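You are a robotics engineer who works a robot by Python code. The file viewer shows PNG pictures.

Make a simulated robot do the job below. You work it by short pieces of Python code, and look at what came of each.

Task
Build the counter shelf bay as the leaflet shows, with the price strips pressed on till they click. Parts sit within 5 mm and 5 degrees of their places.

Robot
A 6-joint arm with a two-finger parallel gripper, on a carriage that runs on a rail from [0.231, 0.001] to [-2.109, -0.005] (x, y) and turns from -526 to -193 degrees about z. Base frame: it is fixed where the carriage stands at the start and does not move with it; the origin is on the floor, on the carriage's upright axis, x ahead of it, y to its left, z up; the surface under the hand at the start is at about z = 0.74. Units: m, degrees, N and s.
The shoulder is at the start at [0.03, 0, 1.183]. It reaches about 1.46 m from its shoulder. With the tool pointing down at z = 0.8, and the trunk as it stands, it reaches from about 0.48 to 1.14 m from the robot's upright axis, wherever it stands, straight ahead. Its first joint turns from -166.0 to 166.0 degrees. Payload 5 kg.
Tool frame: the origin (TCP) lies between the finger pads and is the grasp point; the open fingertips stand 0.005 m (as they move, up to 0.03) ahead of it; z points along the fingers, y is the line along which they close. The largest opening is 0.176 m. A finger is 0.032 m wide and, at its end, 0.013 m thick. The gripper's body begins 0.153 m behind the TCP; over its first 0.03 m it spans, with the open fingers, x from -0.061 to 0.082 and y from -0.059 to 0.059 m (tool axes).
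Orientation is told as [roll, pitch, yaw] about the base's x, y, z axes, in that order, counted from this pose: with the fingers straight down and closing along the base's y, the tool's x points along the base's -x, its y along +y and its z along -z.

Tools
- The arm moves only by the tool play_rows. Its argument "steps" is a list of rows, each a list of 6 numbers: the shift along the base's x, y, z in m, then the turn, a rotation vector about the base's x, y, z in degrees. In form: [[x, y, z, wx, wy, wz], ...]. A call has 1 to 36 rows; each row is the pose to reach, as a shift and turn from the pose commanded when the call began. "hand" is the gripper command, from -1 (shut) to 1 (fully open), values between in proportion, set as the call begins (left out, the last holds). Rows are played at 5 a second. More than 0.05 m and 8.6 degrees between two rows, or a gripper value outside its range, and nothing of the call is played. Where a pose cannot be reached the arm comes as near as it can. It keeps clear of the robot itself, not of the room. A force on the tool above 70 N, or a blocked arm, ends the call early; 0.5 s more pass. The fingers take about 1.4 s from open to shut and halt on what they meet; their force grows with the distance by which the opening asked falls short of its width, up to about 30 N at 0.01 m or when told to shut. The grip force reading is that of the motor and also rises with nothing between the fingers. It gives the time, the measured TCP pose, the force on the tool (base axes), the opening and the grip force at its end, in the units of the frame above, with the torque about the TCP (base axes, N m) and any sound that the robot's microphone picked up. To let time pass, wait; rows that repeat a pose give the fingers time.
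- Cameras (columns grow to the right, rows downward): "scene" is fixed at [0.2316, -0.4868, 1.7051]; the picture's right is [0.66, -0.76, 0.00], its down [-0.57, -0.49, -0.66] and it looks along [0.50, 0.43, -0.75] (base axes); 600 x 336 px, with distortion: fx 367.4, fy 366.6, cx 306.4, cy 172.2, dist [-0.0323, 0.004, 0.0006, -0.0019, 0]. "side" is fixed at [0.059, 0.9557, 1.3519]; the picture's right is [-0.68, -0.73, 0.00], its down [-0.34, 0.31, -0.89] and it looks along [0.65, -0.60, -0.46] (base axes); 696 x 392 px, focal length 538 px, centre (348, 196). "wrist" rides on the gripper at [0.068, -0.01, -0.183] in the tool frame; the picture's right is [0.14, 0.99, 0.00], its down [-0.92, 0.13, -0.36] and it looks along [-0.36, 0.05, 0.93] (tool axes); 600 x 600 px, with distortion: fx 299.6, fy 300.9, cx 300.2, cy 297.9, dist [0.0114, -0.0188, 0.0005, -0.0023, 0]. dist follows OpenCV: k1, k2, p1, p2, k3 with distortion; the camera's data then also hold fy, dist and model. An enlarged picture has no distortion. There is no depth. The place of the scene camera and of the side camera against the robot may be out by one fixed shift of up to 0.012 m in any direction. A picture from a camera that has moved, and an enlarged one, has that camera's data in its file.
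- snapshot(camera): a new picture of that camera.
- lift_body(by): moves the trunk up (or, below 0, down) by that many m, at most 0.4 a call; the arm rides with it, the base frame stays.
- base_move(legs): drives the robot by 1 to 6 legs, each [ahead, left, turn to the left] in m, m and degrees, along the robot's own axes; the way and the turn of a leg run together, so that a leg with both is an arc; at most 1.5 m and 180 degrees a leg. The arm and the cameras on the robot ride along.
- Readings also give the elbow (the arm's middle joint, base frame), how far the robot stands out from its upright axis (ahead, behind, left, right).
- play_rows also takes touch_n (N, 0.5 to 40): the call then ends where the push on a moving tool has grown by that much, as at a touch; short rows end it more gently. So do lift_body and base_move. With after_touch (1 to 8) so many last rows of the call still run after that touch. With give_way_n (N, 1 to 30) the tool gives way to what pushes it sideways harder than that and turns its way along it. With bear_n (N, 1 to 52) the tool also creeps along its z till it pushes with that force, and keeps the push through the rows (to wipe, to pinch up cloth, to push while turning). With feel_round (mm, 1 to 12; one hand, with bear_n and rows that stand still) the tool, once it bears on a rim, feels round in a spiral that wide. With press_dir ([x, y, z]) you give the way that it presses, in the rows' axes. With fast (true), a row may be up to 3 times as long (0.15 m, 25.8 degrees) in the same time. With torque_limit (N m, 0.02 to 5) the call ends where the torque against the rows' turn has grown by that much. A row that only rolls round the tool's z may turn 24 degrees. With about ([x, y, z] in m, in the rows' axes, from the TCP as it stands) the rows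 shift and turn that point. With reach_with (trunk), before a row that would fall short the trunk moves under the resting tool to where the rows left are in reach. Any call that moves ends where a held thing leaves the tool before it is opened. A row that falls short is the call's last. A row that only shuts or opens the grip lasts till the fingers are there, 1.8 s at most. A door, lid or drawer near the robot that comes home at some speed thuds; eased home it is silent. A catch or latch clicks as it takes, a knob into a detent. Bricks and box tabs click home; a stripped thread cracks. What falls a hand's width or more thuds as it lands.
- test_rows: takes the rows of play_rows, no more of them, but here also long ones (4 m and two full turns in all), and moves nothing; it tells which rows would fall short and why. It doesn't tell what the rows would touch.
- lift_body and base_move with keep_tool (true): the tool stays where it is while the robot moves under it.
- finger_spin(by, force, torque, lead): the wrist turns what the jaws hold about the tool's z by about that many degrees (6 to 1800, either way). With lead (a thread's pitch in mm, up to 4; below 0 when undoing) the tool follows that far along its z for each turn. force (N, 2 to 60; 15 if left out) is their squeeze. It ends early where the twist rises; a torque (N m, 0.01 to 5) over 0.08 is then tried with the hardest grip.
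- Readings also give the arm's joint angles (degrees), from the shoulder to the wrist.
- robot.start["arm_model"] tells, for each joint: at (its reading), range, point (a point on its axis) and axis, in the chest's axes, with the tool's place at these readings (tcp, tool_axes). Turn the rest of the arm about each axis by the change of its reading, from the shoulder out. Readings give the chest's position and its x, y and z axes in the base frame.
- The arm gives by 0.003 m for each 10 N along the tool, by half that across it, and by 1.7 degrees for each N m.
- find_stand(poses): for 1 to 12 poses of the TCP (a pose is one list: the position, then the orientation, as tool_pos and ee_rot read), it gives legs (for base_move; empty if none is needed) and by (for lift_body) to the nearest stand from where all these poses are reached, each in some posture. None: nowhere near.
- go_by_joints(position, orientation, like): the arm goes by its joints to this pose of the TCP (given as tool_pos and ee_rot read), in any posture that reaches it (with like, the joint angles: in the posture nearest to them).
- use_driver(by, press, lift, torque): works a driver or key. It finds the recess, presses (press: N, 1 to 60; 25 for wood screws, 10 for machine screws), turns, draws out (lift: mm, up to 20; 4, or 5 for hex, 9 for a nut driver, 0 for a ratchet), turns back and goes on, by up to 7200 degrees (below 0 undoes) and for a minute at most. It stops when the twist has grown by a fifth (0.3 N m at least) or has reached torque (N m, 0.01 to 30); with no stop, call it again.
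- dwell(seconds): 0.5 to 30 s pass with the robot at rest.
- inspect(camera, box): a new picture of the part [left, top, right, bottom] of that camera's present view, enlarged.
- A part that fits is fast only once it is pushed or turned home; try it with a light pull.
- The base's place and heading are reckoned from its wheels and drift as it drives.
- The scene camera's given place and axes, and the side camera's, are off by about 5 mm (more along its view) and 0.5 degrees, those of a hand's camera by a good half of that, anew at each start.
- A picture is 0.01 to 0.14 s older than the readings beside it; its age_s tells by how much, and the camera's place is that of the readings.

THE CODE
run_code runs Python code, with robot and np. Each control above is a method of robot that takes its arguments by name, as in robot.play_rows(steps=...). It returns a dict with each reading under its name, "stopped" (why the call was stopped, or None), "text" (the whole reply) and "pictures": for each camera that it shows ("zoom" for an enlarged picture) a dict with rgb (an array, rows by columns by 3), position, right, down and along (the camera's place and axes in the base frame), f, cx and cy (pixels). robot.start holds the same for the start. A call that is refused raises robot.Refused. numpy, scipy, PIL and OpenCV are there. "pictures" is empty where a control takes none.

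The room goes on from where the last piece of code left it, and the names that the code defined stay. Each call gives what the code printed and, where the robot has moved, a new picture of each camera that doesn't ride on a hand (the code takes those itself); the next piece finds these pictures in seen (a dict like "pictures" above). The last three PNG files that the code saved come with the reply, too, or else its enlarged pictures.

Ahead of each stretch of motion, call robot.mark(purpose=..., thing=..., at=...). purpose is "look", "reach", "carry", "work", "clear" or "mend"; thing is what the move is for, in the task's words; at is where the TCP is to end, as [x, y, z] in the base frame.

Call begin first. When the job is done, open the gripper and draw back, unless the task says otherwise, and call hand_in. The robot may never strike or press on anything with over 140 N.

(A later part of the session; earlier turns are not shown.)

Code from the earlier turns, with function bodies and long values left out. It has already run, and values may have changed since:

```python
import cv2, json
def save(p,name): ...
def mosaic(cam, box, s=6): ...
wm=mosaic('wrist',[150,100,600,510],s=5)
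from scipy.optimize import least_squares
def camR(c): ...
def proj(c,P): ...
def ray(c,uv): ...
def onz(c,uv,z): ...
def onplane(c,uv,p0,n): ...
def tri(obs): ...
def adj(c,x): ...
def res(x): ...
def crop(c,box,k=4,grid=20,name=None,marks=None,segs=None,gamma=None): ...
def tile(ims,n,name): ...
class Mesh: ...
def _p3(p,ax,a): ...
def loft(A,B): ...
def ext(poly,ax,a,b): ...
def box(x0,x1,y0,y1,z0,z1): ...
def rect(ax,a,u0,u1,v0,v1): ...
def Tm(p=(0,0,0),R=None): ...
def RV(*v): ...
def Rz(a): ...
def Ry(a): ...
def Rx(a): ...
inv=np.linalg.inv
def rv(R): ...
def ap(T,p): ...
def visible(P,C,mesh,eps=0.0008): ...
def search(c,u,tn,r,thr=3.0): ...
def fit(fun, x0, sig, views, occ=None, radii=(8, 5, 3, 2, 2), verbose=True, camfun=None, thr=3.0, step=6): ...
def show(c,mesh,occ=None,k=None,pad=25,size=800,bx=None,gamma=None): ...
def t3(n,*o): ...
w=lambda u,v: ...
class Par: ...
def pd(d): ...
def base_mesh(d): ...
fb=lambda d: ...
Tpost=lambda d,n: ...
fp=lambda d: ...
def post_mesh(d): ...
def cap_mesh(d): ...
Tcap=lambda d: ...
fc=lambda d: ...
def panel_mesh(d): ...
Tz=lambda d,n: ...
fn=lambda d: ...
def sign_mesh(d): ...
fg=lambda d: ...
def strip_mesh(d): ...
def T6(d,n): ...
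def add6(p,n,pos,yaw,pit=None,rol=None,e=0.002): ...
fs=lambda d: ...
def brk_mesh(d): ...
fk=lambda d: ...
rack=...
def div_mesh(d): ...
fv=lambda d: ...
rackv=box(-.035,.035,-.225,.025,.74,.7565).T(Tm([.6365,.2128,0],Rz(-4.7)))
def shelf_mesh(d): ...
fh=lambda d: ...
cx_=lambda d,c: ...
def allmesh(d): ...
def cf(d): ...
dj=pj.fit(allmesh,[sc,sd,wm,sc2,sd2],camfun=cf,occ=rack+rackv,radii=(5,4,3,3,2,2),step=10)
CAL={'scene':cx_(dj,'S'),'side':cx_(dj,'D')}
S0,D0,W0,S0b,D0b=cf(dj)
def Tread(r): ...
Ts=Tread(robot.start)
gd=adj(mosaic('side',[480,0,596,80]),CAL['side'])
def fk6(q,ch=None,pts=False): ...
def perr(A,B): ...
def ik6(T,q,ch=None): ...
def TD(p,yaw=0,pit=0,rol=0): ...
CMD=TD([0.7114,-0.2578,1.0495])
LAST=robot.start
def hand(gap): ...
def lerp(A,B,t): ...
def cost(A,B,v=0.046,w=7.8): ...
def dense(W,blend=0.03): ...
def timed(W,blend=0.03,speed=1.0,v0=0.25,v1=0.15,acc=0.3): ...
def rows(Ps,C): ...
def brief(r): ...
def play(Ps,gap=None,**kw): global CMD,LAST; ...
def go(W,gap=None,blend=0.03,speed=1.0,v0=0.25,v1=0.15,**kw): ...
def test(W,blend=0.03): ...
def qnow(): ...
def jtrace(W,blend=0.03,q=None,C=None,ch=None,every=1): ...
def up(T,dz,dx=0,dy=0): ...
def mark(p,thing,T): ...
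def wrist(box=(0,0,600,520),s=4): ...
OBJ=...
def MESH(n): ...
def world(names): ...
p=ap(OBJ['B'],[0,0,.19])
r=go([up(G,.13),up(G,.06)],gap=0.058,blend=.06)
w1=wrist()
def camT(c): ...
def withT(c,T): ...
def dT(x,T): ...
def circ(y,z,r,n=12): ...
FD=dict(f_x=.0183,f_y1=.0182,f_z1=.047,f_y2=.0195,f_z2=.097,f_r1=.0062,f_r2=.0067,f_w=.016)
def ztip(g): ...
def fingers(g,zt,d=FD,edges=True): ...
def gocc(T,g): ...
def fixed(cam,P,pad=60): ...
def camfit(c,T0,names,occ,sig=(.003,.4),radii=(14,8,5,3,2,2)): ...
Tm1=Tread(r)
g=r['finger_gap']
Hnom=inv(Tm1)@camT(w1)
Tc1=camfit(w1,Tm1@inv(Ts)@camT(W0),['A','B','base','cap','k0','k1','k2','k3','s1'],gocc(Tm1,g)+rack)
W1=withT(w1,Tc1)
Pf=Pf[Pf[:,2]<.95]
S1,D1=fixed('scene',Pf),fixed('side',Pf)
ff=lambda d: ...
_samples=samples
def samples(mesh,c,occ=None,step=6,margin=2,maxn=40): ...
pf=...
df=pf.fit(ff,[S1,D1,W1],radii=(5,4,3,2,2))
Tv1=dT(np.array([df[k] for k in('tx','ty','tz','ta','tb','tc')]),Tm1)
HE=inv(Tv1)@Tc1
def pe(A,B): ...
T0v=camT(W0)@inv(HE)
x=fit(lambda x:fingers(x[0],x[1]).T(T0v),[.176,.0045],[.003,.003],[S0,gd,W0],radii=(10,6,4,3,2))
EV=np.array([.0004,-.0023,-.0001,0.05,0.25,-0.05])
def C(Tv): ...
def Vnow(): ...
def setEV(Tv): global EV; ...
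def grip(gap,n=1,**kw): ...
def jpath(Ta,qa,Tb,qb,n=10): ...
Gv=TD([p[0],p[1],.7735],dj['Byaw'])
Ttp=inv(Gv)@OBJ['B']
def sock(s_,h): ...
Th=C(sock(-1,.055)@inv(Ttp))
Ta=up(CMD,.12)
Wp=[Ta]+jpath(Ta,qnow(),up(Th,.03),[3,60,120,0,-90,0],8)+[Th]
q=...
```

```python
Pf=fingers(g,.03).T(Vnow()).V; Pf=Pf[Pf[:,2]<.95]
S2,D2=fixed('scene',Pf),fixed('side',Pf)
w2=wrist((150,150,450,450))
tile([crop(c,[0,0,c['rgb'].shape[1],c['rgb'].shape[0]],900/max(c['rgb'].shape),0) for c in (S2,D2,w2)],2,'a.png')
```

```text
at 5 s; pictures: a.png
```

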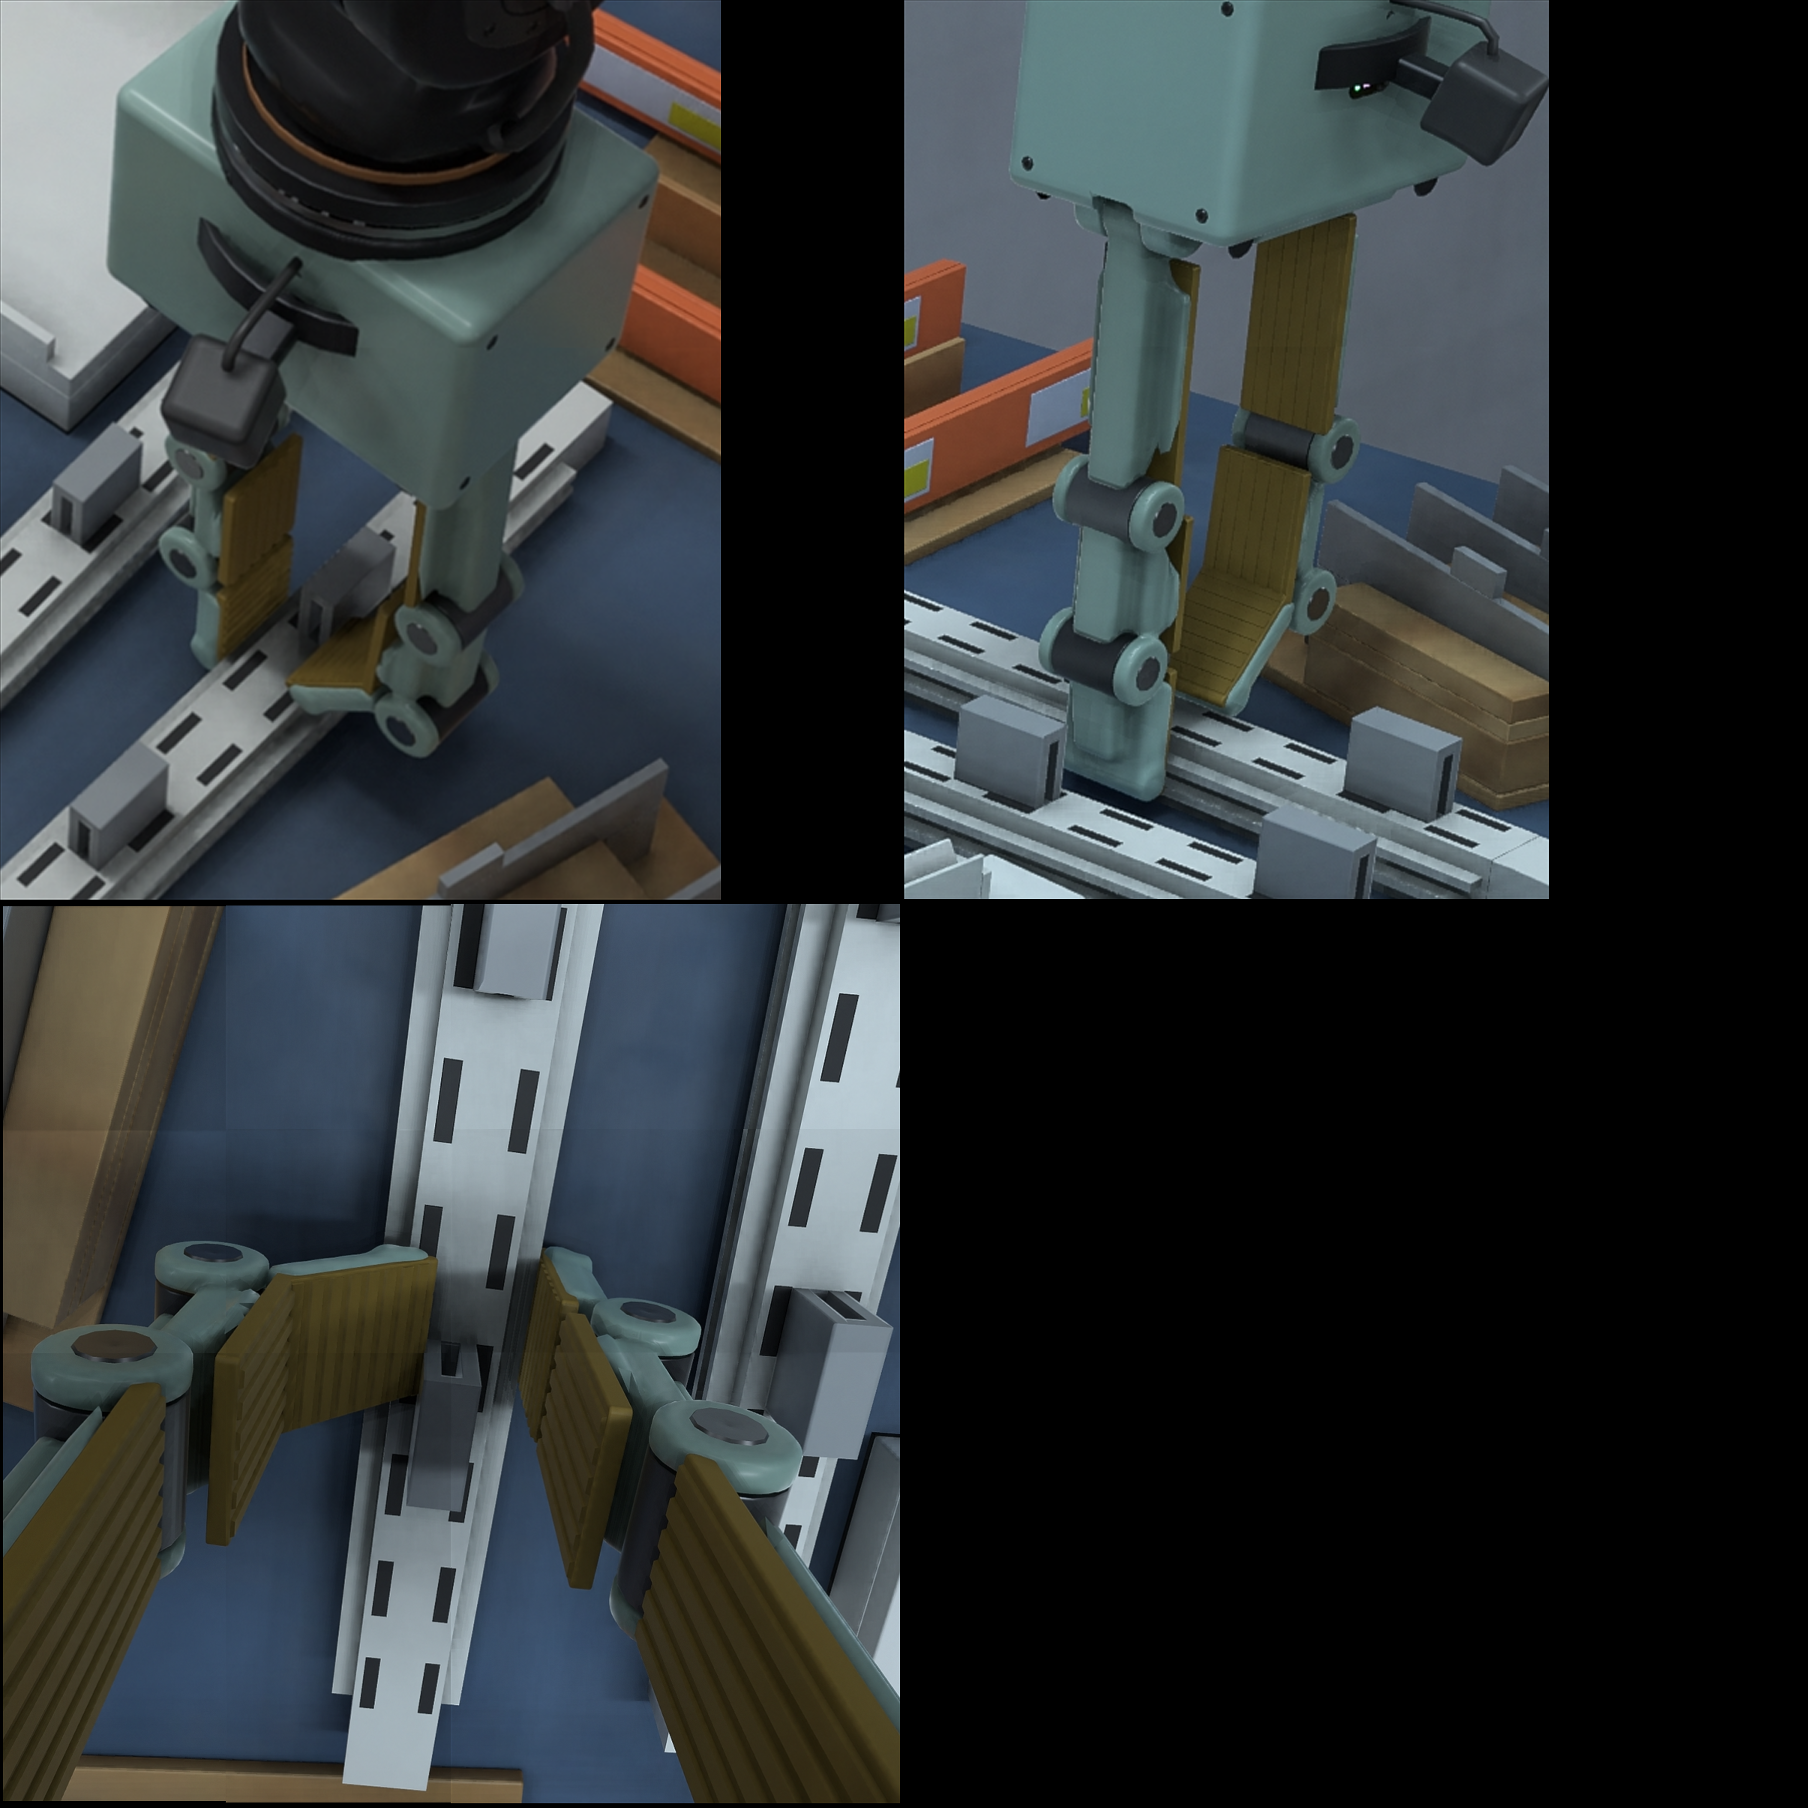

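```python
def un(c,k0,uv,off=(0,0)):
    k=k0/max(c['rgb'].shape); return ((uv[0]-off[0]-(k-1)/2)/k,(uv[1]-off[1]-(k-1)/2)/k)
Tc2=camfit(w2,Tread(LAST)@HE,['A'],gocc(Vnow(),.06),sig=(.001,.2),radii=(6,4,3,2))
W2=withT(w2,Tc2); Tv2=Tc2@inv(HE); print('tool',Tv2[:3,3],pe(CMD,Tv2))
for n,(a,b,c_) in dict(Lk1=((182,562),(1149,673),(648,1311)),Lk2=((188,462),(1165,517),(729,1426)),Rk1=((399,732),(1317,603),(213,1253)),Rk2=((418,634),(1341,451),(114,1346)),Ltip=((219,661),(1168,788),(543,1252)),Rtip=((288,683),(1226,701),(436,1259))).items():
    P,e_=tri([(S2,un(S2,900,a)),(D2,un(D2,900,b,(904,0))),(W2,un(W2,900,c_,(0,904)))]); print(n,P,ap(inv(Tv2),P),np.round(e_,1))
def posefit(n,views,occ=None,T0=None,sig=(.003,1.),radii=(10,6,4,3,2,2),**k):
    m=MESH(n);T0=OBJ[n] if T0 is None else T0
    sg=[sig[0]]*3+[sig[1]]*3 if len(sig)==2 else sig
    x=fit(lambda x:m.T(dT(x,T0)),np.zeros(6),sg,views,occ=occ,radii=radii,**k)
    print('  ',n,'moved',np.round(x*[1000,1000,1000,1,1,1],2),'sd',np.round(fit.sd*[1000,1000,1000,1,1,1],2)); return dT(x,T0)
TB=posefit('B',[S2,D2,W2],gocc(Tv2,.06)+world(['A']))
tile([show(c,box(-.016,.016,.029,.032,-.012,.03).T(Tv1)+box(-.016,.016,-.032,-.029,-.012,.03).T(Tv1),size=900,pad=40) for c in(S1,D1)],2,'a.png')
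```

```text
fit: [('80/286', 0.36)]
tool [ 0.7733 -0.1776  0.7762] [-0.23  0.82  2.56  0.27  0.01 -0.22]
Lk1 [ 0.7565 -0.1403  0.7944] [ 0.0187  0.0364 -0.0182] [1.2 0.5 1.3]
Lk2 [ 0.7564 -0.1393  0.8449] [ 0.0187  0.0376 -0.0687] [1.2 0.3 1.2]
Rk1 [ 0.7526 -0.2243  0.7927] [ 0.0181 -0.0477 -0.0168] [1.1 0.8 1.5]
Rk2 [ 0.7523 -0.225   0.8436] [ 0.0182 -0.0482 -0.0677] [0.7 0.6 0.9]
Ltip [ 0.7574 -0.1564  0.7521] [0.0171 0.0202 0.0241] [2.2 2.5 1.4]
Rtip [ 0.7556 -0.1825  0.7721] [ 0.0174 -0.0059  0.0039] [1.7 1.  2.2]
 fit: [('60/284', 1.11), ('205/384', 0.26), ('109/673', 0.29)]
   B moved [ 0.39 -0.38 -1.57 -0.63  0.08 -0.08] sd [0.27 0.13 0.2  0.35 0.07 0.03]
at 5 s; pictures: a.png
```

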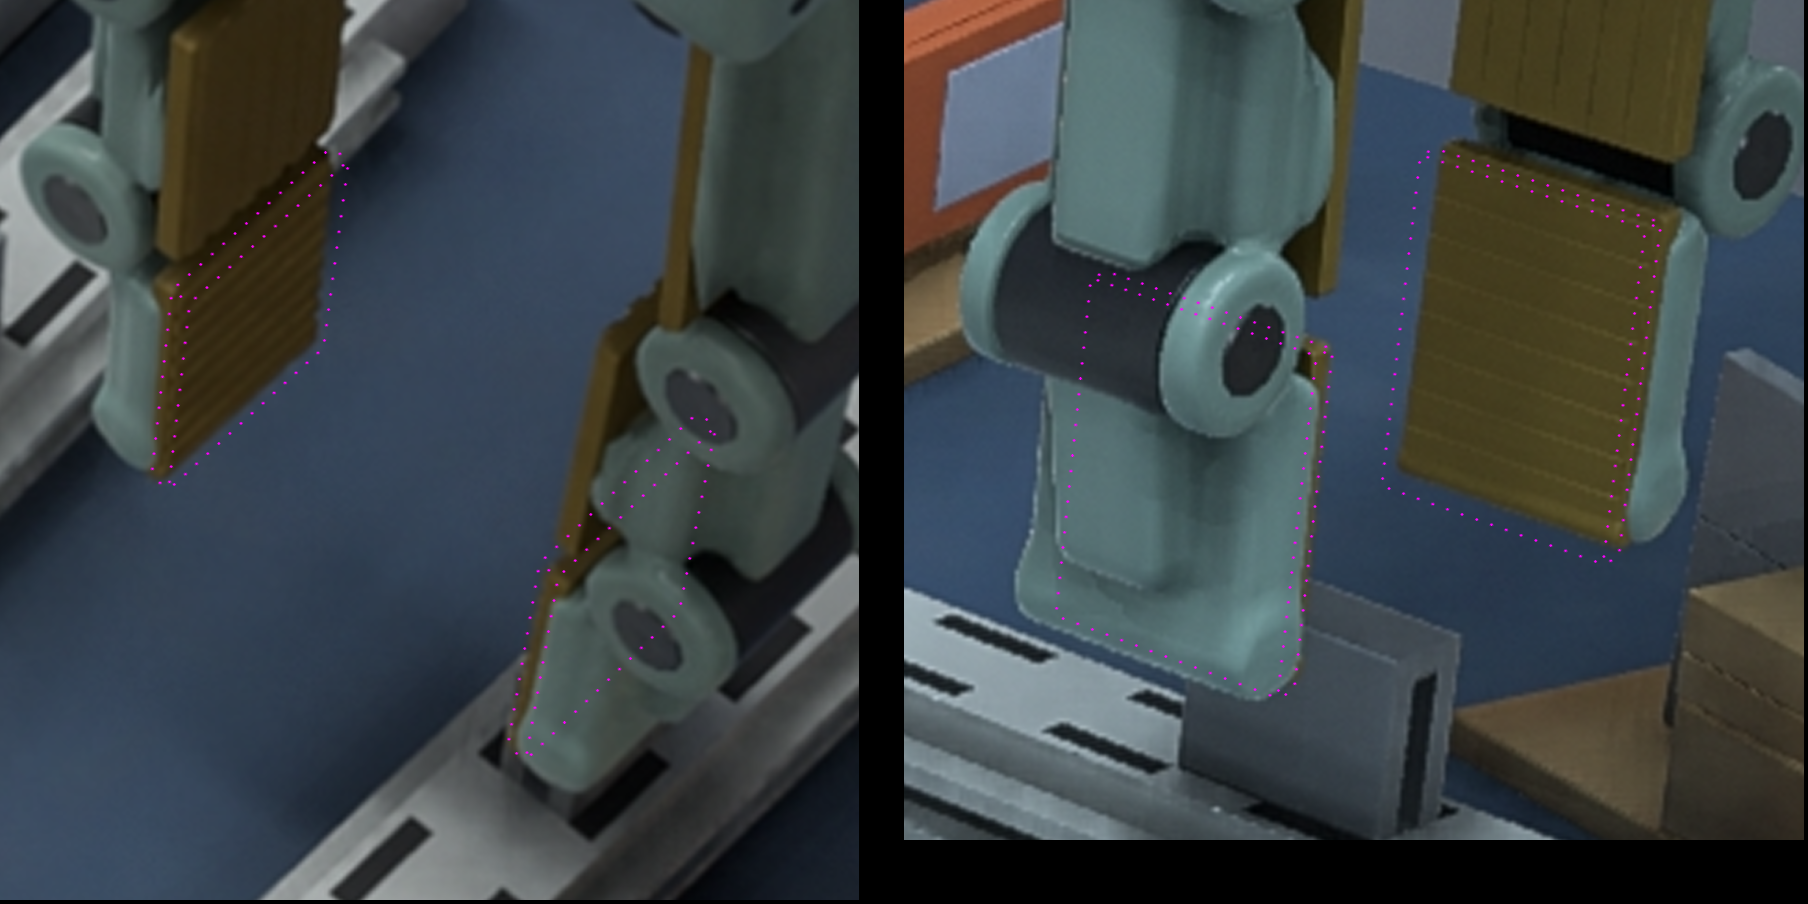

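```python
a=onz(W1,(725/.6,47/.6),.7645); b=onz(W1,(613/.6,949/.6),.7648); print(a,b)
yw=np.degrees(np.arctan2(b[1]-a[1],b[0]-a[0])); TB1=Tm([a[0],a[1],.7527],Rz(yw)@Ry(90)); print(yw)
TB1=posefit('B',[W1,S1,D1],gocc(Tv1,.058)+world(['A']),T0=TB1,radii=(6,4,3,2,2))
print('at hover',TB1[:3,3],rv(TB1[:3,:3]@Ry(-90)))
def full(cam):
    return adj(mosaic(cam,[100,60,500,336] if cam=='scene' else [70,60,600,392]),CAL[cam])
SF,DF=full('scene'),full('side')
occ=gocc(Vnow(),.06)
OBJ['B']=posefit('B',[SF,DF],occ+world(['A']),T0=TB1,radii=(8,6,4,3,2,2)); print('now',OBJ['B'][:3,3],rv(OBJ['B'][:3,:3]@Ry(-90)))
for n in OBJ:
    if n!='B': _=posefit(n,[SF,DF],occ+world([k for k in OBJ if k!=n])+rack+rackv,radii=(4,3,2),step=10)
tile([show(c,world(['A','B']),occ,size=900) for c in(SF,DF)],2,'a.png')
```

```text
[ 0.6037 -0.1927  0.7645] [ 0.9117 -0.2128  0.7648]
-3.7433490152947755
 fit: [('896/1047', 0.14), ('190/230', 0.41), ('222/248', 0.18)]
   B moved [-0.94 -0.09  0.1  -0.03  0.02 -0.02] sd [0.03 0.04 0.18 0.09 0.05 0.01]
at hover [ 0.6028 -0.1927  0.7528] [-0.0318  0.0218 -3.7662]
 fit: [('53/451', 0.95), ('139/588', 0.84)]
   B moved [-1.01 -0.1   1.19 -0.56  0.79 -0.44] sd [0.37 0.3  0.25 0.58 0.1  0.13]
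now [ 0.6018 -0.1928  0.754 ] [-0.6174  0.795  -4.2078]
 fit: [('333/375', 0.24), ('505/600', 0.38)]
   base moved [-0.03  0.04  0.06 -0.   -0.    0.01] sd [0.11 0.12 0.1  0.03 0.04 0.04]
 fit: [('263/335', 0.26), ('425/501', 0.17)]
   A moved [ 0.   -0.08  0.05 -0.19 -0.    0.03] sd [0.11 0.16 0.12 0.26 0.05 0.07]
 fit: [('350/445', 0.33), ('385/391', 0.5)]
   cap moved [ 0.09  0.06  0.12 -0.01 -0.35  0.01] sd [0.18 0.17 0.12 0.06 0.27 0.05]
 fit: [('34/99', 0.73), ('172/209', 0.11)]
   panel moved [-4.54  0.24 -0.52 -0.03  1.42 -0.3 ] sd [0.42 0.23 0.17 0.07 0.15 0.07]
 fit: [('92/129', 0.14), ('113/161', 0.36)]
   sign moved [-0.01 -0.13  0.12  0.08 -0.16  0.1 ] sd [0.4  0.24 0.24 0.1  0.32 0.12]
 fit: [('149/149', 0.07), ('141/144', 0.14)]
   s1 moved [-0.03 -0.18  0.01  0.01 -0.09 -0.01] sd [0.28 0.23 0.28 0.14 0.42 0.13]
 fit: [('165/165', 0.13), ('136/165', 0.27)]
   s2 moved [-0.05 -0.19  0.    0.07 -0.29  0.08] sd [0.29 0.23 0.23 0.13 0.46 0.14]
 fit: [('196/360', 0.13), ('363/420', 0.08)]
   h0 moved [ 0.01 -0.01 -0.    0.   -0.    0.01] sd [0.12 0.07 0.12 0.04 0.05 0.04]
 fit: [('219/334', 0.08), ('353/418', 0.1)]
   h1 moved [-0.07  0.02  0.04  0.    0.02 -0.  ] sd [0.15 0.07 0.11 0.04 0.05 0.05]
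 fit: [('67/71', 0.24), ('61/62', 0.13)]
   k0 moved [-0.    0.01  0.13 -0.08 -0.04  0.04] sd [0.29 0.25 0.28 0.73 0.3  0.17]
 fit: [('67/72', 0.28), ('59/62', 0.16)]
   k1 moved [-0.05 -0.05  0.06 -0.46  0.1   0.01] sd [0.31 0.25 0.29 0.76 0.31 0.17]
 fit: [('68/74', 0.26), ('57/61', 0.08)]
   k2 moved [ 0.    0.04  0.08 -0.   -0.05  0.02] sd [0.31 0.24 0.3  0.7  0.3  0.17]
 fit: [('69/77', 0.35), ('60/61', 0.07)]
   k3 moved [ 0.04  0.1   0.15  0.15 -0.12 -0.01] sd [0.3  0.24 0.29 0.73 0.3  0.16]
 fit: [('35/37', 0.08), ('61/66', 0.27)]
   v0 moved [ 0.21 -0.11 -0.03 -0.08  0.04 -0.03] sd [0.27 0.44 0.16 0.63 0.36 0.31]
 fit: [('35/36', 0.07), ('56/62', 0.25)]
   v1 moved [ 0.2  -0.25 -0.01 -0.27  0.04 -0.02] sd [0.27 0.47 0.16 0.67 0.36 0.33]
 fit: [('37/37', 0.1), ('58/61', 0.23)]
   v2 moved [0.07 0.04 0.   0.08 0.05 0.08] sd [0.25 0.45 0.15 0.65 0.36 0.33]
 fit: [('38/39', 0.08), ('58/61', 0.22)]
   v3 moved [ 0.07 -0.07  0.03 -0.09  0.05  0.05] sd [0.25 0.46 0.15 0.66 0.36 0.32]
 fit: [('40/43', 0.09), ('58/61', 0.23)]
   v4 moved [ 0.05 -0.08  0.03 -0.12  0.06  0.04] sd [0.24 0.44 0.15 0.64 0.35 0.32]
 fit: [('38/44', 0.09), ('56/61', 0.26)]
   v5 moved [ 0.11 -0.14  0.04 -0.21  0.06  0.04] sd [0.25 0.51 0.15 0.72 0.37 0.34]
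at 5 s; pictures: a.png
```

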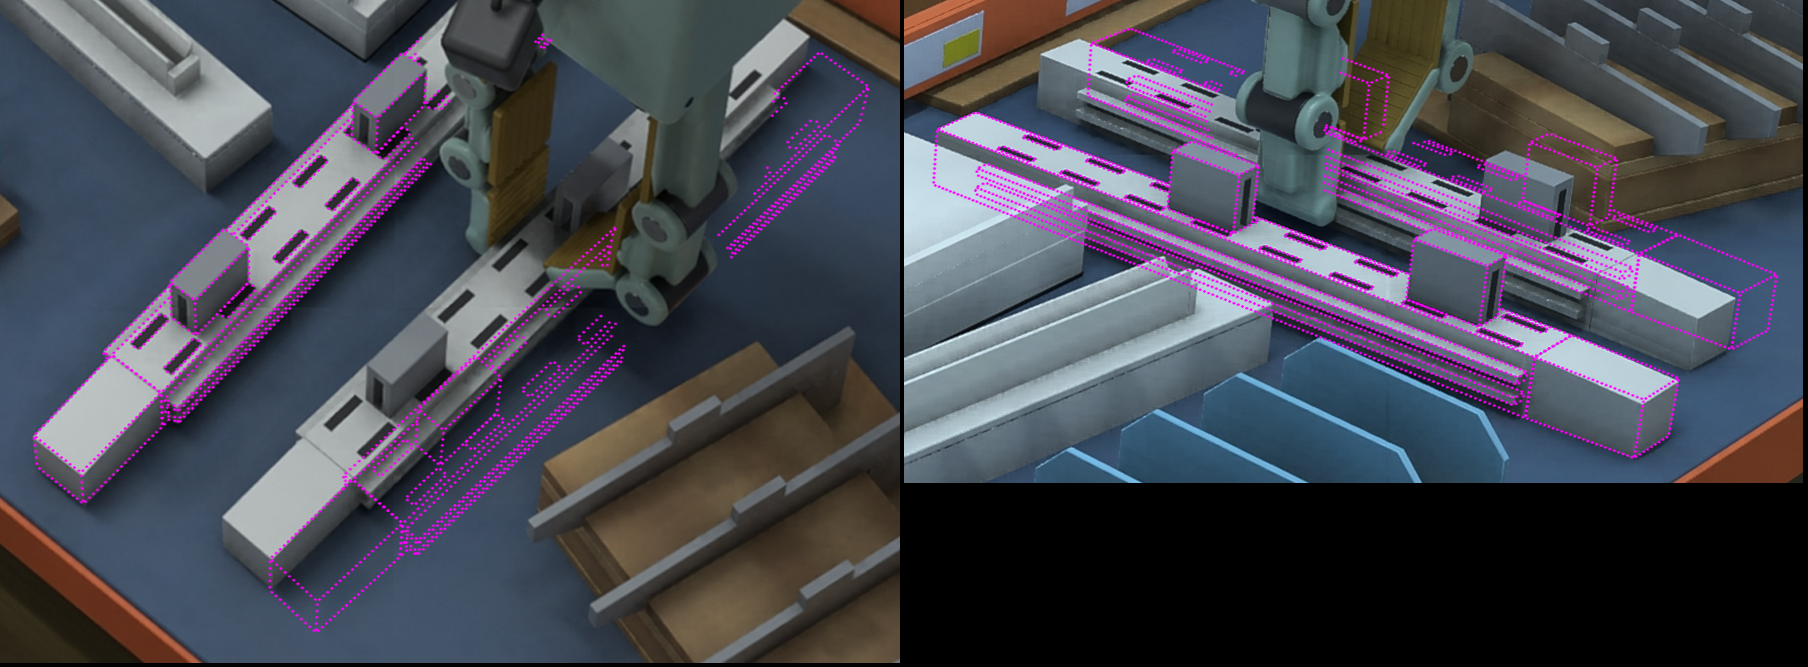

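```python
k0=900/max(W2['rgb'].shape)
b=onz(W2,un(W2,900,(385,1787),(0,904)),.7648); c_=onz(W2,un(W2,900,(520,996),(0,904)),.7888); print(b,c_)
yw=np.degrees(np.arctan2(b[1]-c_[1],b[0]-c_[0])); R=Rz(yw)@Ry(90)
T=Tm(np.r_[b[:2],.7527]-R@[0,0,.31],R)
OBJ['B']=posefit('B',[SF,DF],occ+world(['A']),T0=T,radii=(10,8,6,4,3,2,2),sig=[.003,.003,.0002,.1,.1,1.5]); print('now',OBJ['B'][:3,3],rv(OBJ['B'][:3,:3]@Ry(-90)))
p=ap(OBJ['B'],[0,0,.19]); yw=rv(OBJ['B'][:3,:3]@Ry(-90))[2]
Gv=TD([p[0],p[1],.7745],yw); print(Gv[:3,3])
mark('mend','first post',C(Gv))
go([up(CMD,.022),C(up(Gv,.04))],gap=.062,speed=.3,blend=.01)
Pf=world(['B']).V
w3=wrist((150,0,450,450))
save(cv2.resize(w3['rgb'],None,fx=.6,fy=.6,interpolation=cv2.INTER_AREA),'a.png')
```

```text
[ 0.9143 -0.1821  0.7648] [ 0.7024 -0.1696  0.7888]
 fit: [('322/443', 0.34), ('442/536', 0.38)]
   B moved [-0.23 -5.45  0.03 -0.08  0.01  0.45] sd [0.1  0.12 0.09 0.09 0.04 0.05]
now [ 0.6046 -0.1693  0.7527] [-0.0768  0.0064 -2.9346]
[ 0.7944 -0.179   0.7745]
t 6.7 pos [0.7924, -0.175, 0.8149] rot [0.2, -0.1, -3.1] F [-0.4, -0.1, -0.1] M [-0.05, -0.03, 0.0] gap 0.0622 grip 0.2 q [13.2, 51.6, 0.0, 102.5, 0.5, 25.8, -10.6] stop: None
   | joints allow a turn about the tool's z of: [180.0, -160.0]
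   meas-cmd mm [-1.6  1.7  0.3] deg [ 0.24  0.14 -0.21]
at 7 s; pictures: scene, side, a.png
```

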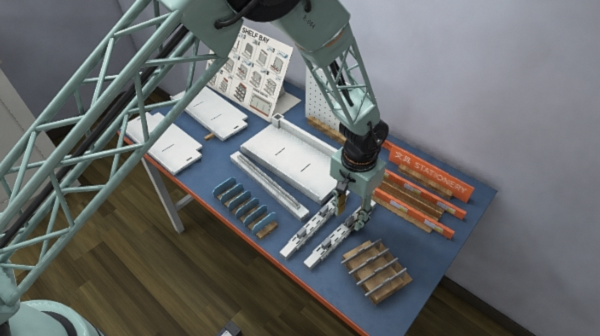

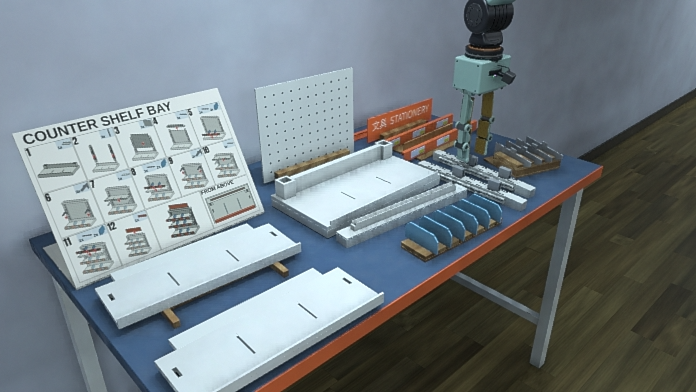

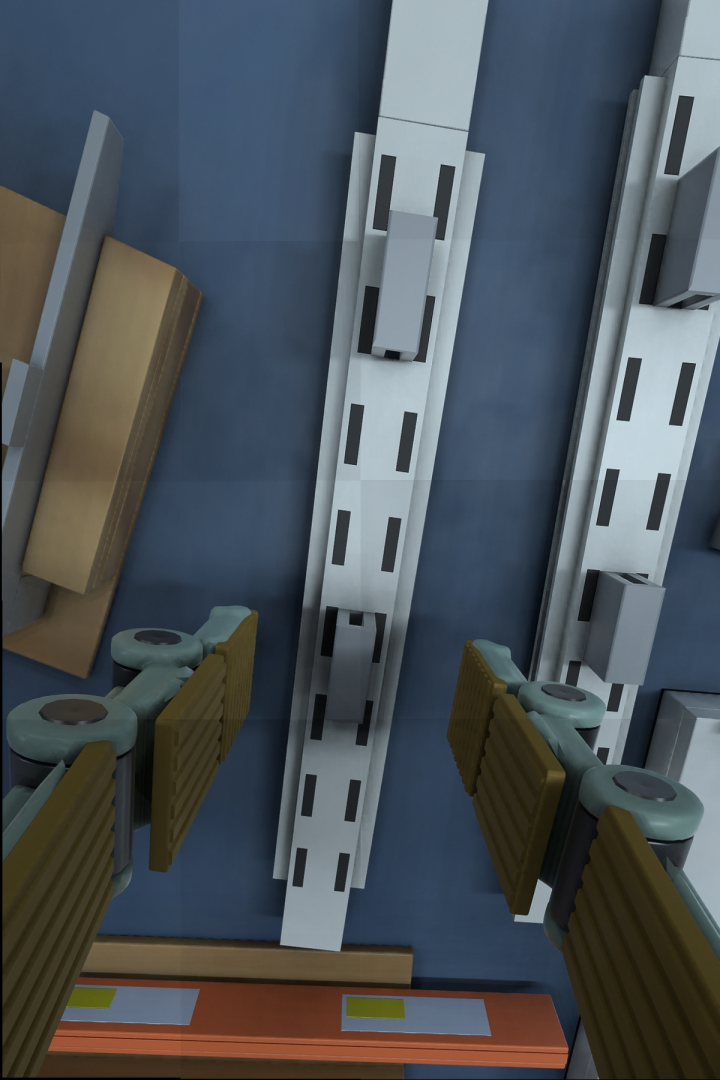

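```python
STATIC_OCC=rack+rackv
def inl(m,c,occ,r=2):
    I,J,t=samples(m,c,occ,step=8)
    if len(I)==0: return '-'
    P=m.V[I]*(1-t[:,None])+m.V[J]*t[:,None]; u=proj(c,P)
    tn=proj(c,m.V[J])-proj(c,m.V[I]); tn/=np.linalg.norm(tn,axis=1)[:,None]
    q,n,ok,g=search(c,u,tn,r); return f'{(ok&(np.linalg.norm(q-u,axis=1)<1.2)).sum()}/{len(I)}'
def look(free,static,held=None,Tg=None,wbox=(0,0,600,520),ws=4,sig=(.002,.7),hsig=(.002,1.),radii=(12,8,5,3,2,2),extra=None,roi=None,shots=None,fing=None,size=640,tsig=(.001,.25),showm=None,cams='SDW'):
    """free: parts whose pose is refitted; held: part in the hand with grasp transform Tg"""
    global LK
    g=LAST['finger_gap']; T0=lerp(Vnow(),up(Tread(LAST),0,0.0004,-.0023),.6)
    fing=(held is None) if fing is None else fing
    names=list(free)+([held] if held else []); T0s=[OBJ[n] for n in free]+([T0@Tg] if held else [])
    Ms=[MESH(n) for n in names]
    if shots is None:
        P=np.vstack([m.T(T).V for m,T in zip(Ms,T0s)]+[ap(T0,[[0,.06,.03],[0,-.06,.03],[0,.06,-.08],[0,-.06,-.08]])]+([] if roi is None else [np.array(roi)]))
        shots=[fixed('scene',P,90),fixed('side',P,90),wrist(wbox,ws)]
    use=[i for i,k in enumerate('SDW') if k in cams]
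    st=world(static); fm=fingers(g,ztip(g),edges=fing)
    others=world([n for n in OBJ if n not in names and n not in static and (n in('base','panel','cap','A','B') or n[0]=='h')]).noE()
    occ=STATIC_OCC+others+(extra or Mesh())
    def poses(x):
        Tt=dT(x[:6],T0); Ps=[]
        for i,n in enumerate(names):
            Ps.append(dT(x[6+6*i:12+6*i],Tt@Tg if n==held else T0s[i]))
        return Tt,Ps
    def fun(x):
        Tt,Ps=poses(x); m=st+fm.T(Tt)
        for mm,P in zip(Ms,Ps): m=m+mm.T(P)
        return m
    def camf(x):
        v=[shots[0],shots[1],withT(shots[2],dT(x[:6],T0)@HE)]; return [v[i] for i in use]
    ex=lambda s:[s[0]]*3+[s[1]]*3 if len(s)==2 else list(s)
    sg=ex(tsig)+sum([ex(hsig if n==held else sig) for n in names],[])
    x=fit(fun,np.zeros(len(sg)),sg,[shots[i] for i in use],occ=occ,camfun=camf,radii=radii,step=8)
    Tt,Ps=poses(x); vs=camf(x); allm=fun(x)+occ; u=np.array([1000,1000,1000,1,1,1])
    print('  tool V',Tt[:3,3],'vs prior',np.round(x[:6]*u,2),'sd',np.round(fit.sd[:6]*u,2))
    for i,n in enumerate(names):
        print('  ',n,'d',np.round(x[6+6*i:12+6*i]*u,2),'sd',np.round(fit.sd[6+6*i:12+6*i]*u,2),'match',[inl(Ms[i].T(Ps[i]),c,allm) for c in vs])
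    for n in static: print('   static',n,[inl(world([n]),c,allm) for c in vs],end=';')
    print()
    sm=sum([m.T(P) for m,P in zip(Ms,Ps)],Mesh())+(world(showm) if showm else Mesh())
    tile([show(c,sm,allm,size=size) for c in vs],3,'a.png')
    LK=dict(Tt=Tt,P=dict(zip(names,Ps)),shots=shots,views=vs,all=allm)
    return LK
def accept(*names):
    setEV(LK['Tt'])
    for n in names: OBJ[n]=LK['P'][n]
FLAT=[.003,.003,.0003,.1,.1,1.5]
L=look(['B'],['A','base','k0','k1','s1','cap'],sig=FLAT); accept('B')
```

```text
fit: [('1006/1226', 0.24), ('1423/1614', 0.23), ('2326/2768', 0.25)]
  tool V [ 0.7937 -0.1785  0.8147] vs prior [ 0.26 -0.51 -0.06  0.09 -0.12 -0.  ] sd [0.03 0.03 0.03 0.02 0.01 0.01]
   B d [ 0.03 -1.4   0.03  0.03 -0.    0.1 ] sd [0.03 0.04 0.08 0.07 0.03 0.01] match ['325/404', '468/534', '781/815']
   static A ['326/404', '508/564', '718/780'];   static base ['92/105', '59/66', '133/152'];   static k0 ['82/89', '78/79', '238/293'];   static k1 ['83/91', '72/75', '226/300'];   static s1 ['15/15', '111/111', '146/154'];   static cap ['87/94', '152/153', '131/195'];
EV [-0.28 -1.78  0.08  0.25  0.07 -0.15]
at 7 s; pictures: a.png
```

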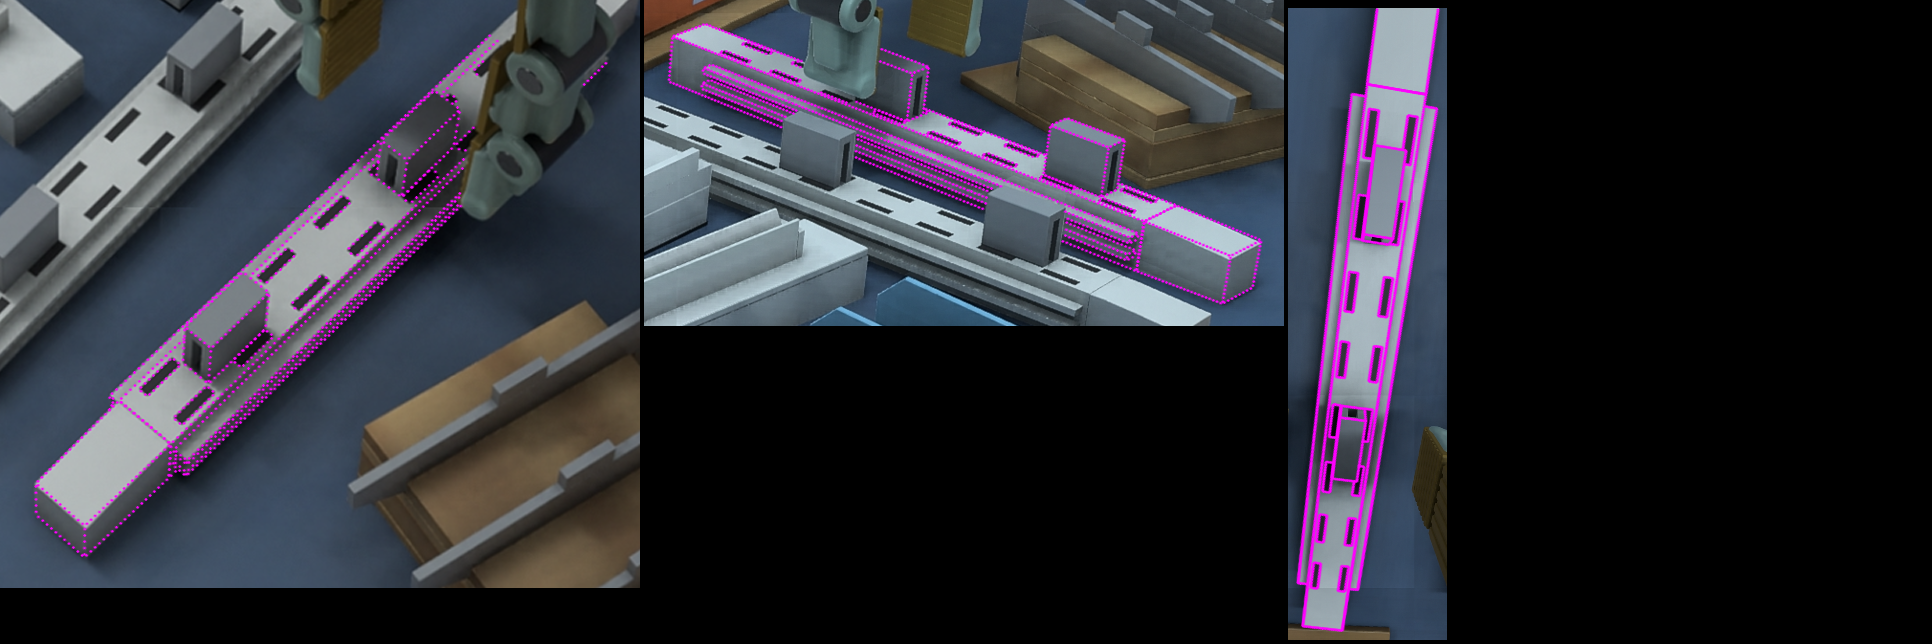

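```python
def hyb(W,fr,qa,qb,blend=.05,n=24,ch=None):
    """W: poses (first and last exact); TCP follows their rounded polyline; wrist joints are interpolated by fractions fr"""
    qa=ik6(W[0],qa,ch)[0]; qb=ik6(W[-1],qb,ch)[0]
    Q=[np.r_[w_[:3,3],f] for w_,f in zip(W,fr)]
    pts_=[Q[0]]
    for i in range(1,len(Q)-1):
        L1=np.linalg.norm((Q[i]-Q[i-1])[:3]);L2=np.linalg.norm((Q[i+1]-Q[i])[:3])
        a=Q[i]+(Q[i-1]-Q[i])*min(.5,blend/max(L1,1e-6)); b=Q[i]+(Q[i+1]-Q[i])*min(.5,blend/max(L2,1e-6))
        pts_+=[(1-t)**2*a+2*t*(1-t)*Q[i]+t*t*b for t in np.linspace(0,1,7)]
    pts_=np.array(pts_+[Q[-1]]); s=np.r_[0,np.cumsum(np.linalg.norm(np.diff(pts_*[1,1,1,.4],axis=0),axis=1)+1e-9)]
    out=[];q=qa.copy();S=lambda q:q[1]+q[2]+q[4]
    for x in np.linspace(0,s[-1],n+1)[1:]:
        v=np.array([np.interp(x,s,pts_[:,k]) for k in range(4)]); f=v[3]
        def mk(z): 
            return np.array([z[0],z[1],z[2],qa[3]+(qb[3]-qa[3])*f,S(qa)+(S(qb)-S(qa))*f-z[1]-z[2],qa[5]+(qb[5]-qa[5])*f])
        z=least_squares(lambda z:(fk6(mk(z),ch)[:3,3]-v[:3])*1000,q[:3]).x; q=mk(z); out.append(fk6(q,ch))
    out[-1]=W[-1]; return out
def trace(W,pts_,blend=.005,q=None,C0=None,ch=None):
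    q=qnow() if q is None else q
    for P in timed([CMD if C0 is None else C0]+W,blend):
        q,e_=ik6(P,q,ch); print(P[:3,3].round(3),[ap(P,p_).round(3) for p_ in pts_],q.round(0),'' if e_<1e-4 else 'UNREACH')
p=ap(OBJ['B'],[0,0,.19]); yw=rv(OBJ['B'][:3,:3]@Ry(-90))[2]
Gv=TD([p[0],p[1],.7745],yw)
mark('reach','first post',C(Gv))
go(C(Gv),speed=.5)
grip(0.0)
Ttp=inv(Gv)@OBJ['B']
Th=C(sock(-1,.052)@inv(Ttp))
Wp=hyb([CMD,up(CMD,.07),Tm([.87,-.11,1.05]),up(Th,.035),Th],[0,0,.62,1,1],qnow(),[3,60,120,0,-90,0])
trace(Wp,[Ttp[:3,3]]); test(Wp,.005)
```

```text
t 7.7 pos [0.7934, -0.1789, 0.7742] rot [-0.1, -0.3, -2.6] F [0.2, 0.2, 0.5] M [0.01, 0.02, -0.03] gap 0.0622 grip 0.0 q [13.1, 54.7, 0.0, 102.1, -0.1, 22.9, -10.5] stop: None
   | joints allow a turn about the tool's z of: [180.0, -160.0]
   meas-cmd mm [-1.3 -0.6 -0.2] deg [ 0.14 -0.23  0.08]
t 8.9 pos [0.7934, -0.179, 0.7746] rot [-0.4, -0.1, -2.5] F [-0.9, 0.3, 1.8] M [-0.02, -0.05, -0.09] gap 0.0362 grip 29.2 q [13.0, 54.7, 0.0, 102.0, -0.9, 23.1, -9.6] stop: None
   | mean force: [0.17, -0.02, 0.22]
   | joints allow a turn about the tool's z of: [180.0, -160.0]
   meas-cmd mm [-1.3 -0.7  0.2] deg [-0.15 -0.01  0.18]
[ 0.795 -0.178  0.792] [array([ 0.605, -0.17 ,  0.77 ])] [ 13.  53. 102.  -1.  24. -10.] 
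[ 0.795 -0.178  0.821] [array([ 0.606, -0.169,  0.797])] [ 13.  51. 103.  -1.  26. -10.] 
[ 0.802 -0.171  0.861] [array([ 0.615, -0.164,  0.821])] [ 12.  47. 106.  -1.  21.  -9.] 
[ 0.812 -0.162  0.892] [array([ 0.632, -0.157,  0.829])] [ 12.  44. 111.  -1.  12.  -9.] 
[ 0.822 -0.153  0.92 ] [array([ 0.652, -0.151,  0.834])] [ 11.  41. 115.  -1.   3.  -8.] 
[ 0.832 -0.144  0.947] [array([ 0.674, -0.144,  0.84 ])] [ 10.  39. 119.  -2.  -6.  -7.] 
[ 0.842 -0.135  0.974] [array([ 0.699, -0.137,  0.848])] [ 10.  37. 123.  -2. -16.  -6.] 
[ 0.852 -0.126  1.001] [array([ 0.727, -0.13 ,  0.857])] [  9.  36. 126.  -2. -25.  -5.] 
[ 0.864 -0.116  1.025] [array([ 0.758, -0.122,  0.865])] [  9.  36. 129.  -2. -35.  -5.] 
[ 0.877 -0.104  1.04 ] [array([ 0.793, -0.111,  0.868])] [  8.  38. 131.  -3. -46.  -4.] 
[ 0.893 -0.09   1.047] [array([ 0.831, -0.097,  0.866])] [  7.  40. 131.  -3. -57.  -3.] 
[ 0.911 -0.074  1.049] [array([ 0.873, -0.081,  0.862])] [  6.  44. 131.  -3. -68.  -2.] 
[ 0.928 -0.059  1.048] [array([ 0.912, -0.065,  0.857])] [  5.  48. 130.  -3. -77.  -2.] 
[ 0.941 -0.047  1.045] [array([ 0.944, -0.051,  0.854])] [  4.  52. 128.  -4. -84.  -1.] 
[ 0.952 -0.038  1.038] [array([ 0.968, -0.04 ,  0.848])] [  4.  55. 127.  -4. -90.  -1.] 
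[ 0.955 -0.035  1.023] [array([ 0.976, -0.036,  0.833])] [  4.  57. 125.  -4. -93.  -1.] 
[ 0.956 -0.035  1.013] [array([ 0.978, -0.035,  0.823])] [  4.  58. 125.  -4. -94.  -0.] 
17 every row is in reach
at 9 s; pictures: scene, side
```

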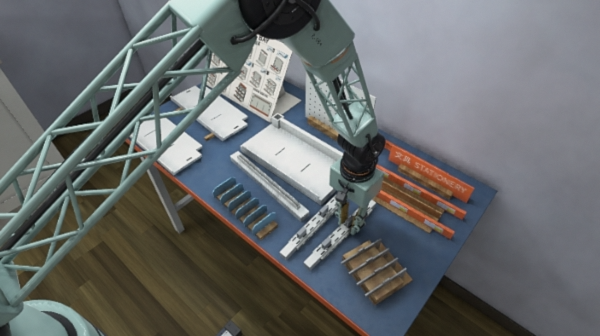

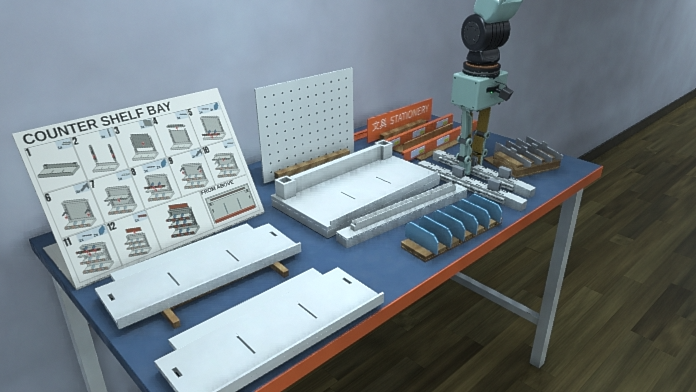

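```python
Th=C(sock(-1,.056)@inv(Ttp))
Wp=hyb([CMD,up(CMD,.07),Tm([.87,-.11,1.055]),up(Th,.035),Th],[0,0,.62,1,1],qnow(),[3,60,120,0,-90,0])
mark('carry','first post',C(sock(-1,0)@inv(Ttp)))
r=go(Wp,blend=.005,speed=.8)
L=look([],['base','panel'],held='B',Tg=Ttp,hsig=(.002,1.5),roi=ap(OBJ['base'],[[0,-.19,0],[-.03,-.1,0]]),wbox=(100,0,500,500),radii=(16,12,8,5,3,2,2),showm=['base'])
print(pe(sock(-1,.056),L['P']['B']))
```

```text
t 13.2 pos [0.9552, -0.0354, 1.0171] rot [-96.9, -89.7, 97.3] F [-0.1, 0.1, -2.8] M [0.01, 0.08, 0.01] gap 0.0362 grip 29.2 q [3.7, 58.0, 0.0, 125.2, -4.1, -93.2, -0.5] stop: None
   | joints allow a turn about the tool's z of: [170.0, -170.0]
   meas-cmd mm [-1.  -0.9  0.5] deg [-0.04  0.03  0.15]
 fit: [('491/660', 0.27), ('643/757', 0.3), ('847/953', 0.21)]
  tool V [ 0.9558 -0.0371  1.0189] vs prior [ 0.06  0.02  1.92 -0.08 -0.21  0.04] sd [0.09 0.07 0.1  0.04 0.06 0.2 ]
   B d [-1.02  0.23 -0.42  0.07  0.32  0.44] sd [0.12 0.04 0.03 0.01 0.04 0.08] match ['316/358', '480/521', '849/928']
   static base ['102/104', '182/195', '-'];   static panel ['98/198', '11/41', '1/25'];
[-0.38 -1.36  1.81 -0.19  0.09  0.66]
at 13 s; pictures: scene, side, a.png
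```

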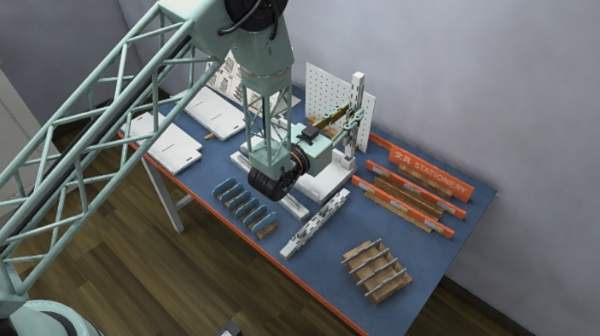

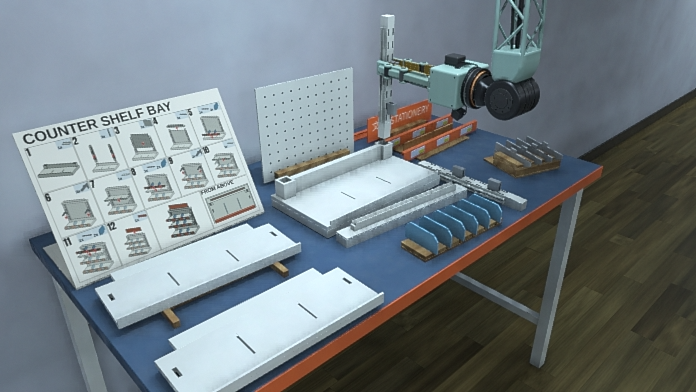

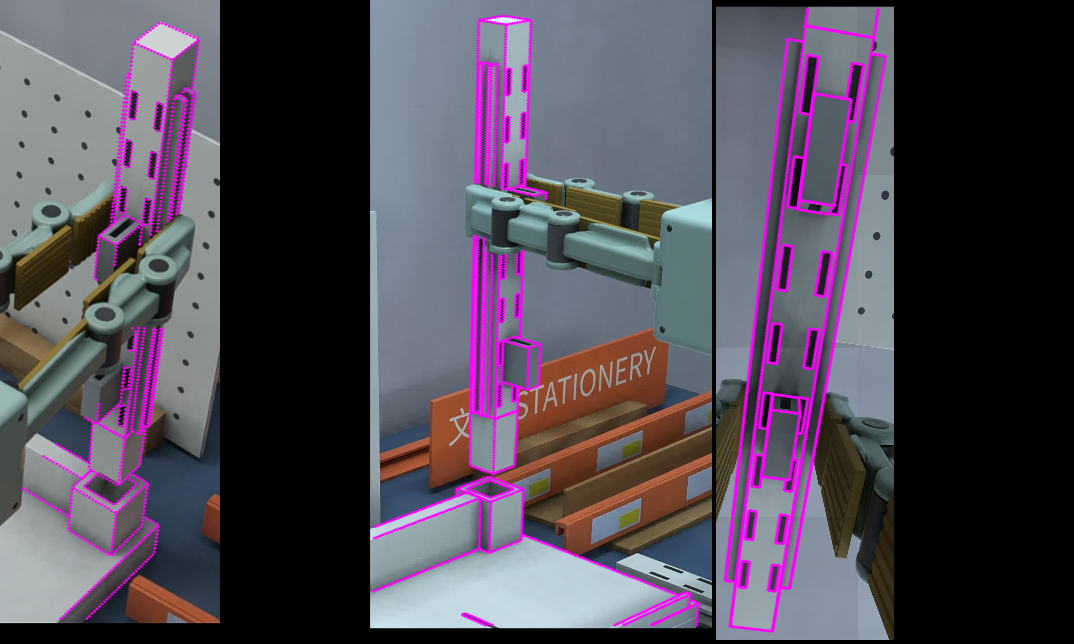

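```python
def hold(n):
    global Tg
    setEV(LK['Tt']); Tg=inv(LK['Tt'])@LK['P'][n]; OBJ[n]=LK['P'][n]
def to(Tobj): return C(Tobj@inv(Tg))
hold('B')
r=go([to(sock(-1,.046)),to(sock(-1,-.001))],blend=.004,speed=.2,v0=.1,v1=.05,touch_n=12)
print('foot height',(inv(OBJ['base'])@up(Tread(r),0,.0004,-.0023)@Tg)[:3,3])
```

```text
EV [-0.41 -2.6   2.23 -0.01 -0.16  0.07]
t 14.9 pos [0.9567, -0.0337, 0.998] rot [-107.4, -89.9, 106.7] F [-0.3, -0.4, -2.8] M [-0.06, 0.0, 0.02] gap 0.0362 grip 29.7 q [3.0, 59.8, 0.0, 124.4, -2.4, -94.3, -0.3] stop: stopped in row 4: the force on the tool changed by as much as was asked; the commanded pose now lies on the row's line, as far along as the tool got
   | joints allow a turn about the tool's z of: [170.0, -170.0]
   | stopped in row 4: the force on the tool changed by as much as was asked; the commanded pose now lies on the row's line, as far along as the tool got
   meas-cmd mm [0. 0. 0.] deg [0. 0. 0.]
foot height [ 0.0003 -0.1651  0.0369]
at 15 s; pictures: scene, side
```

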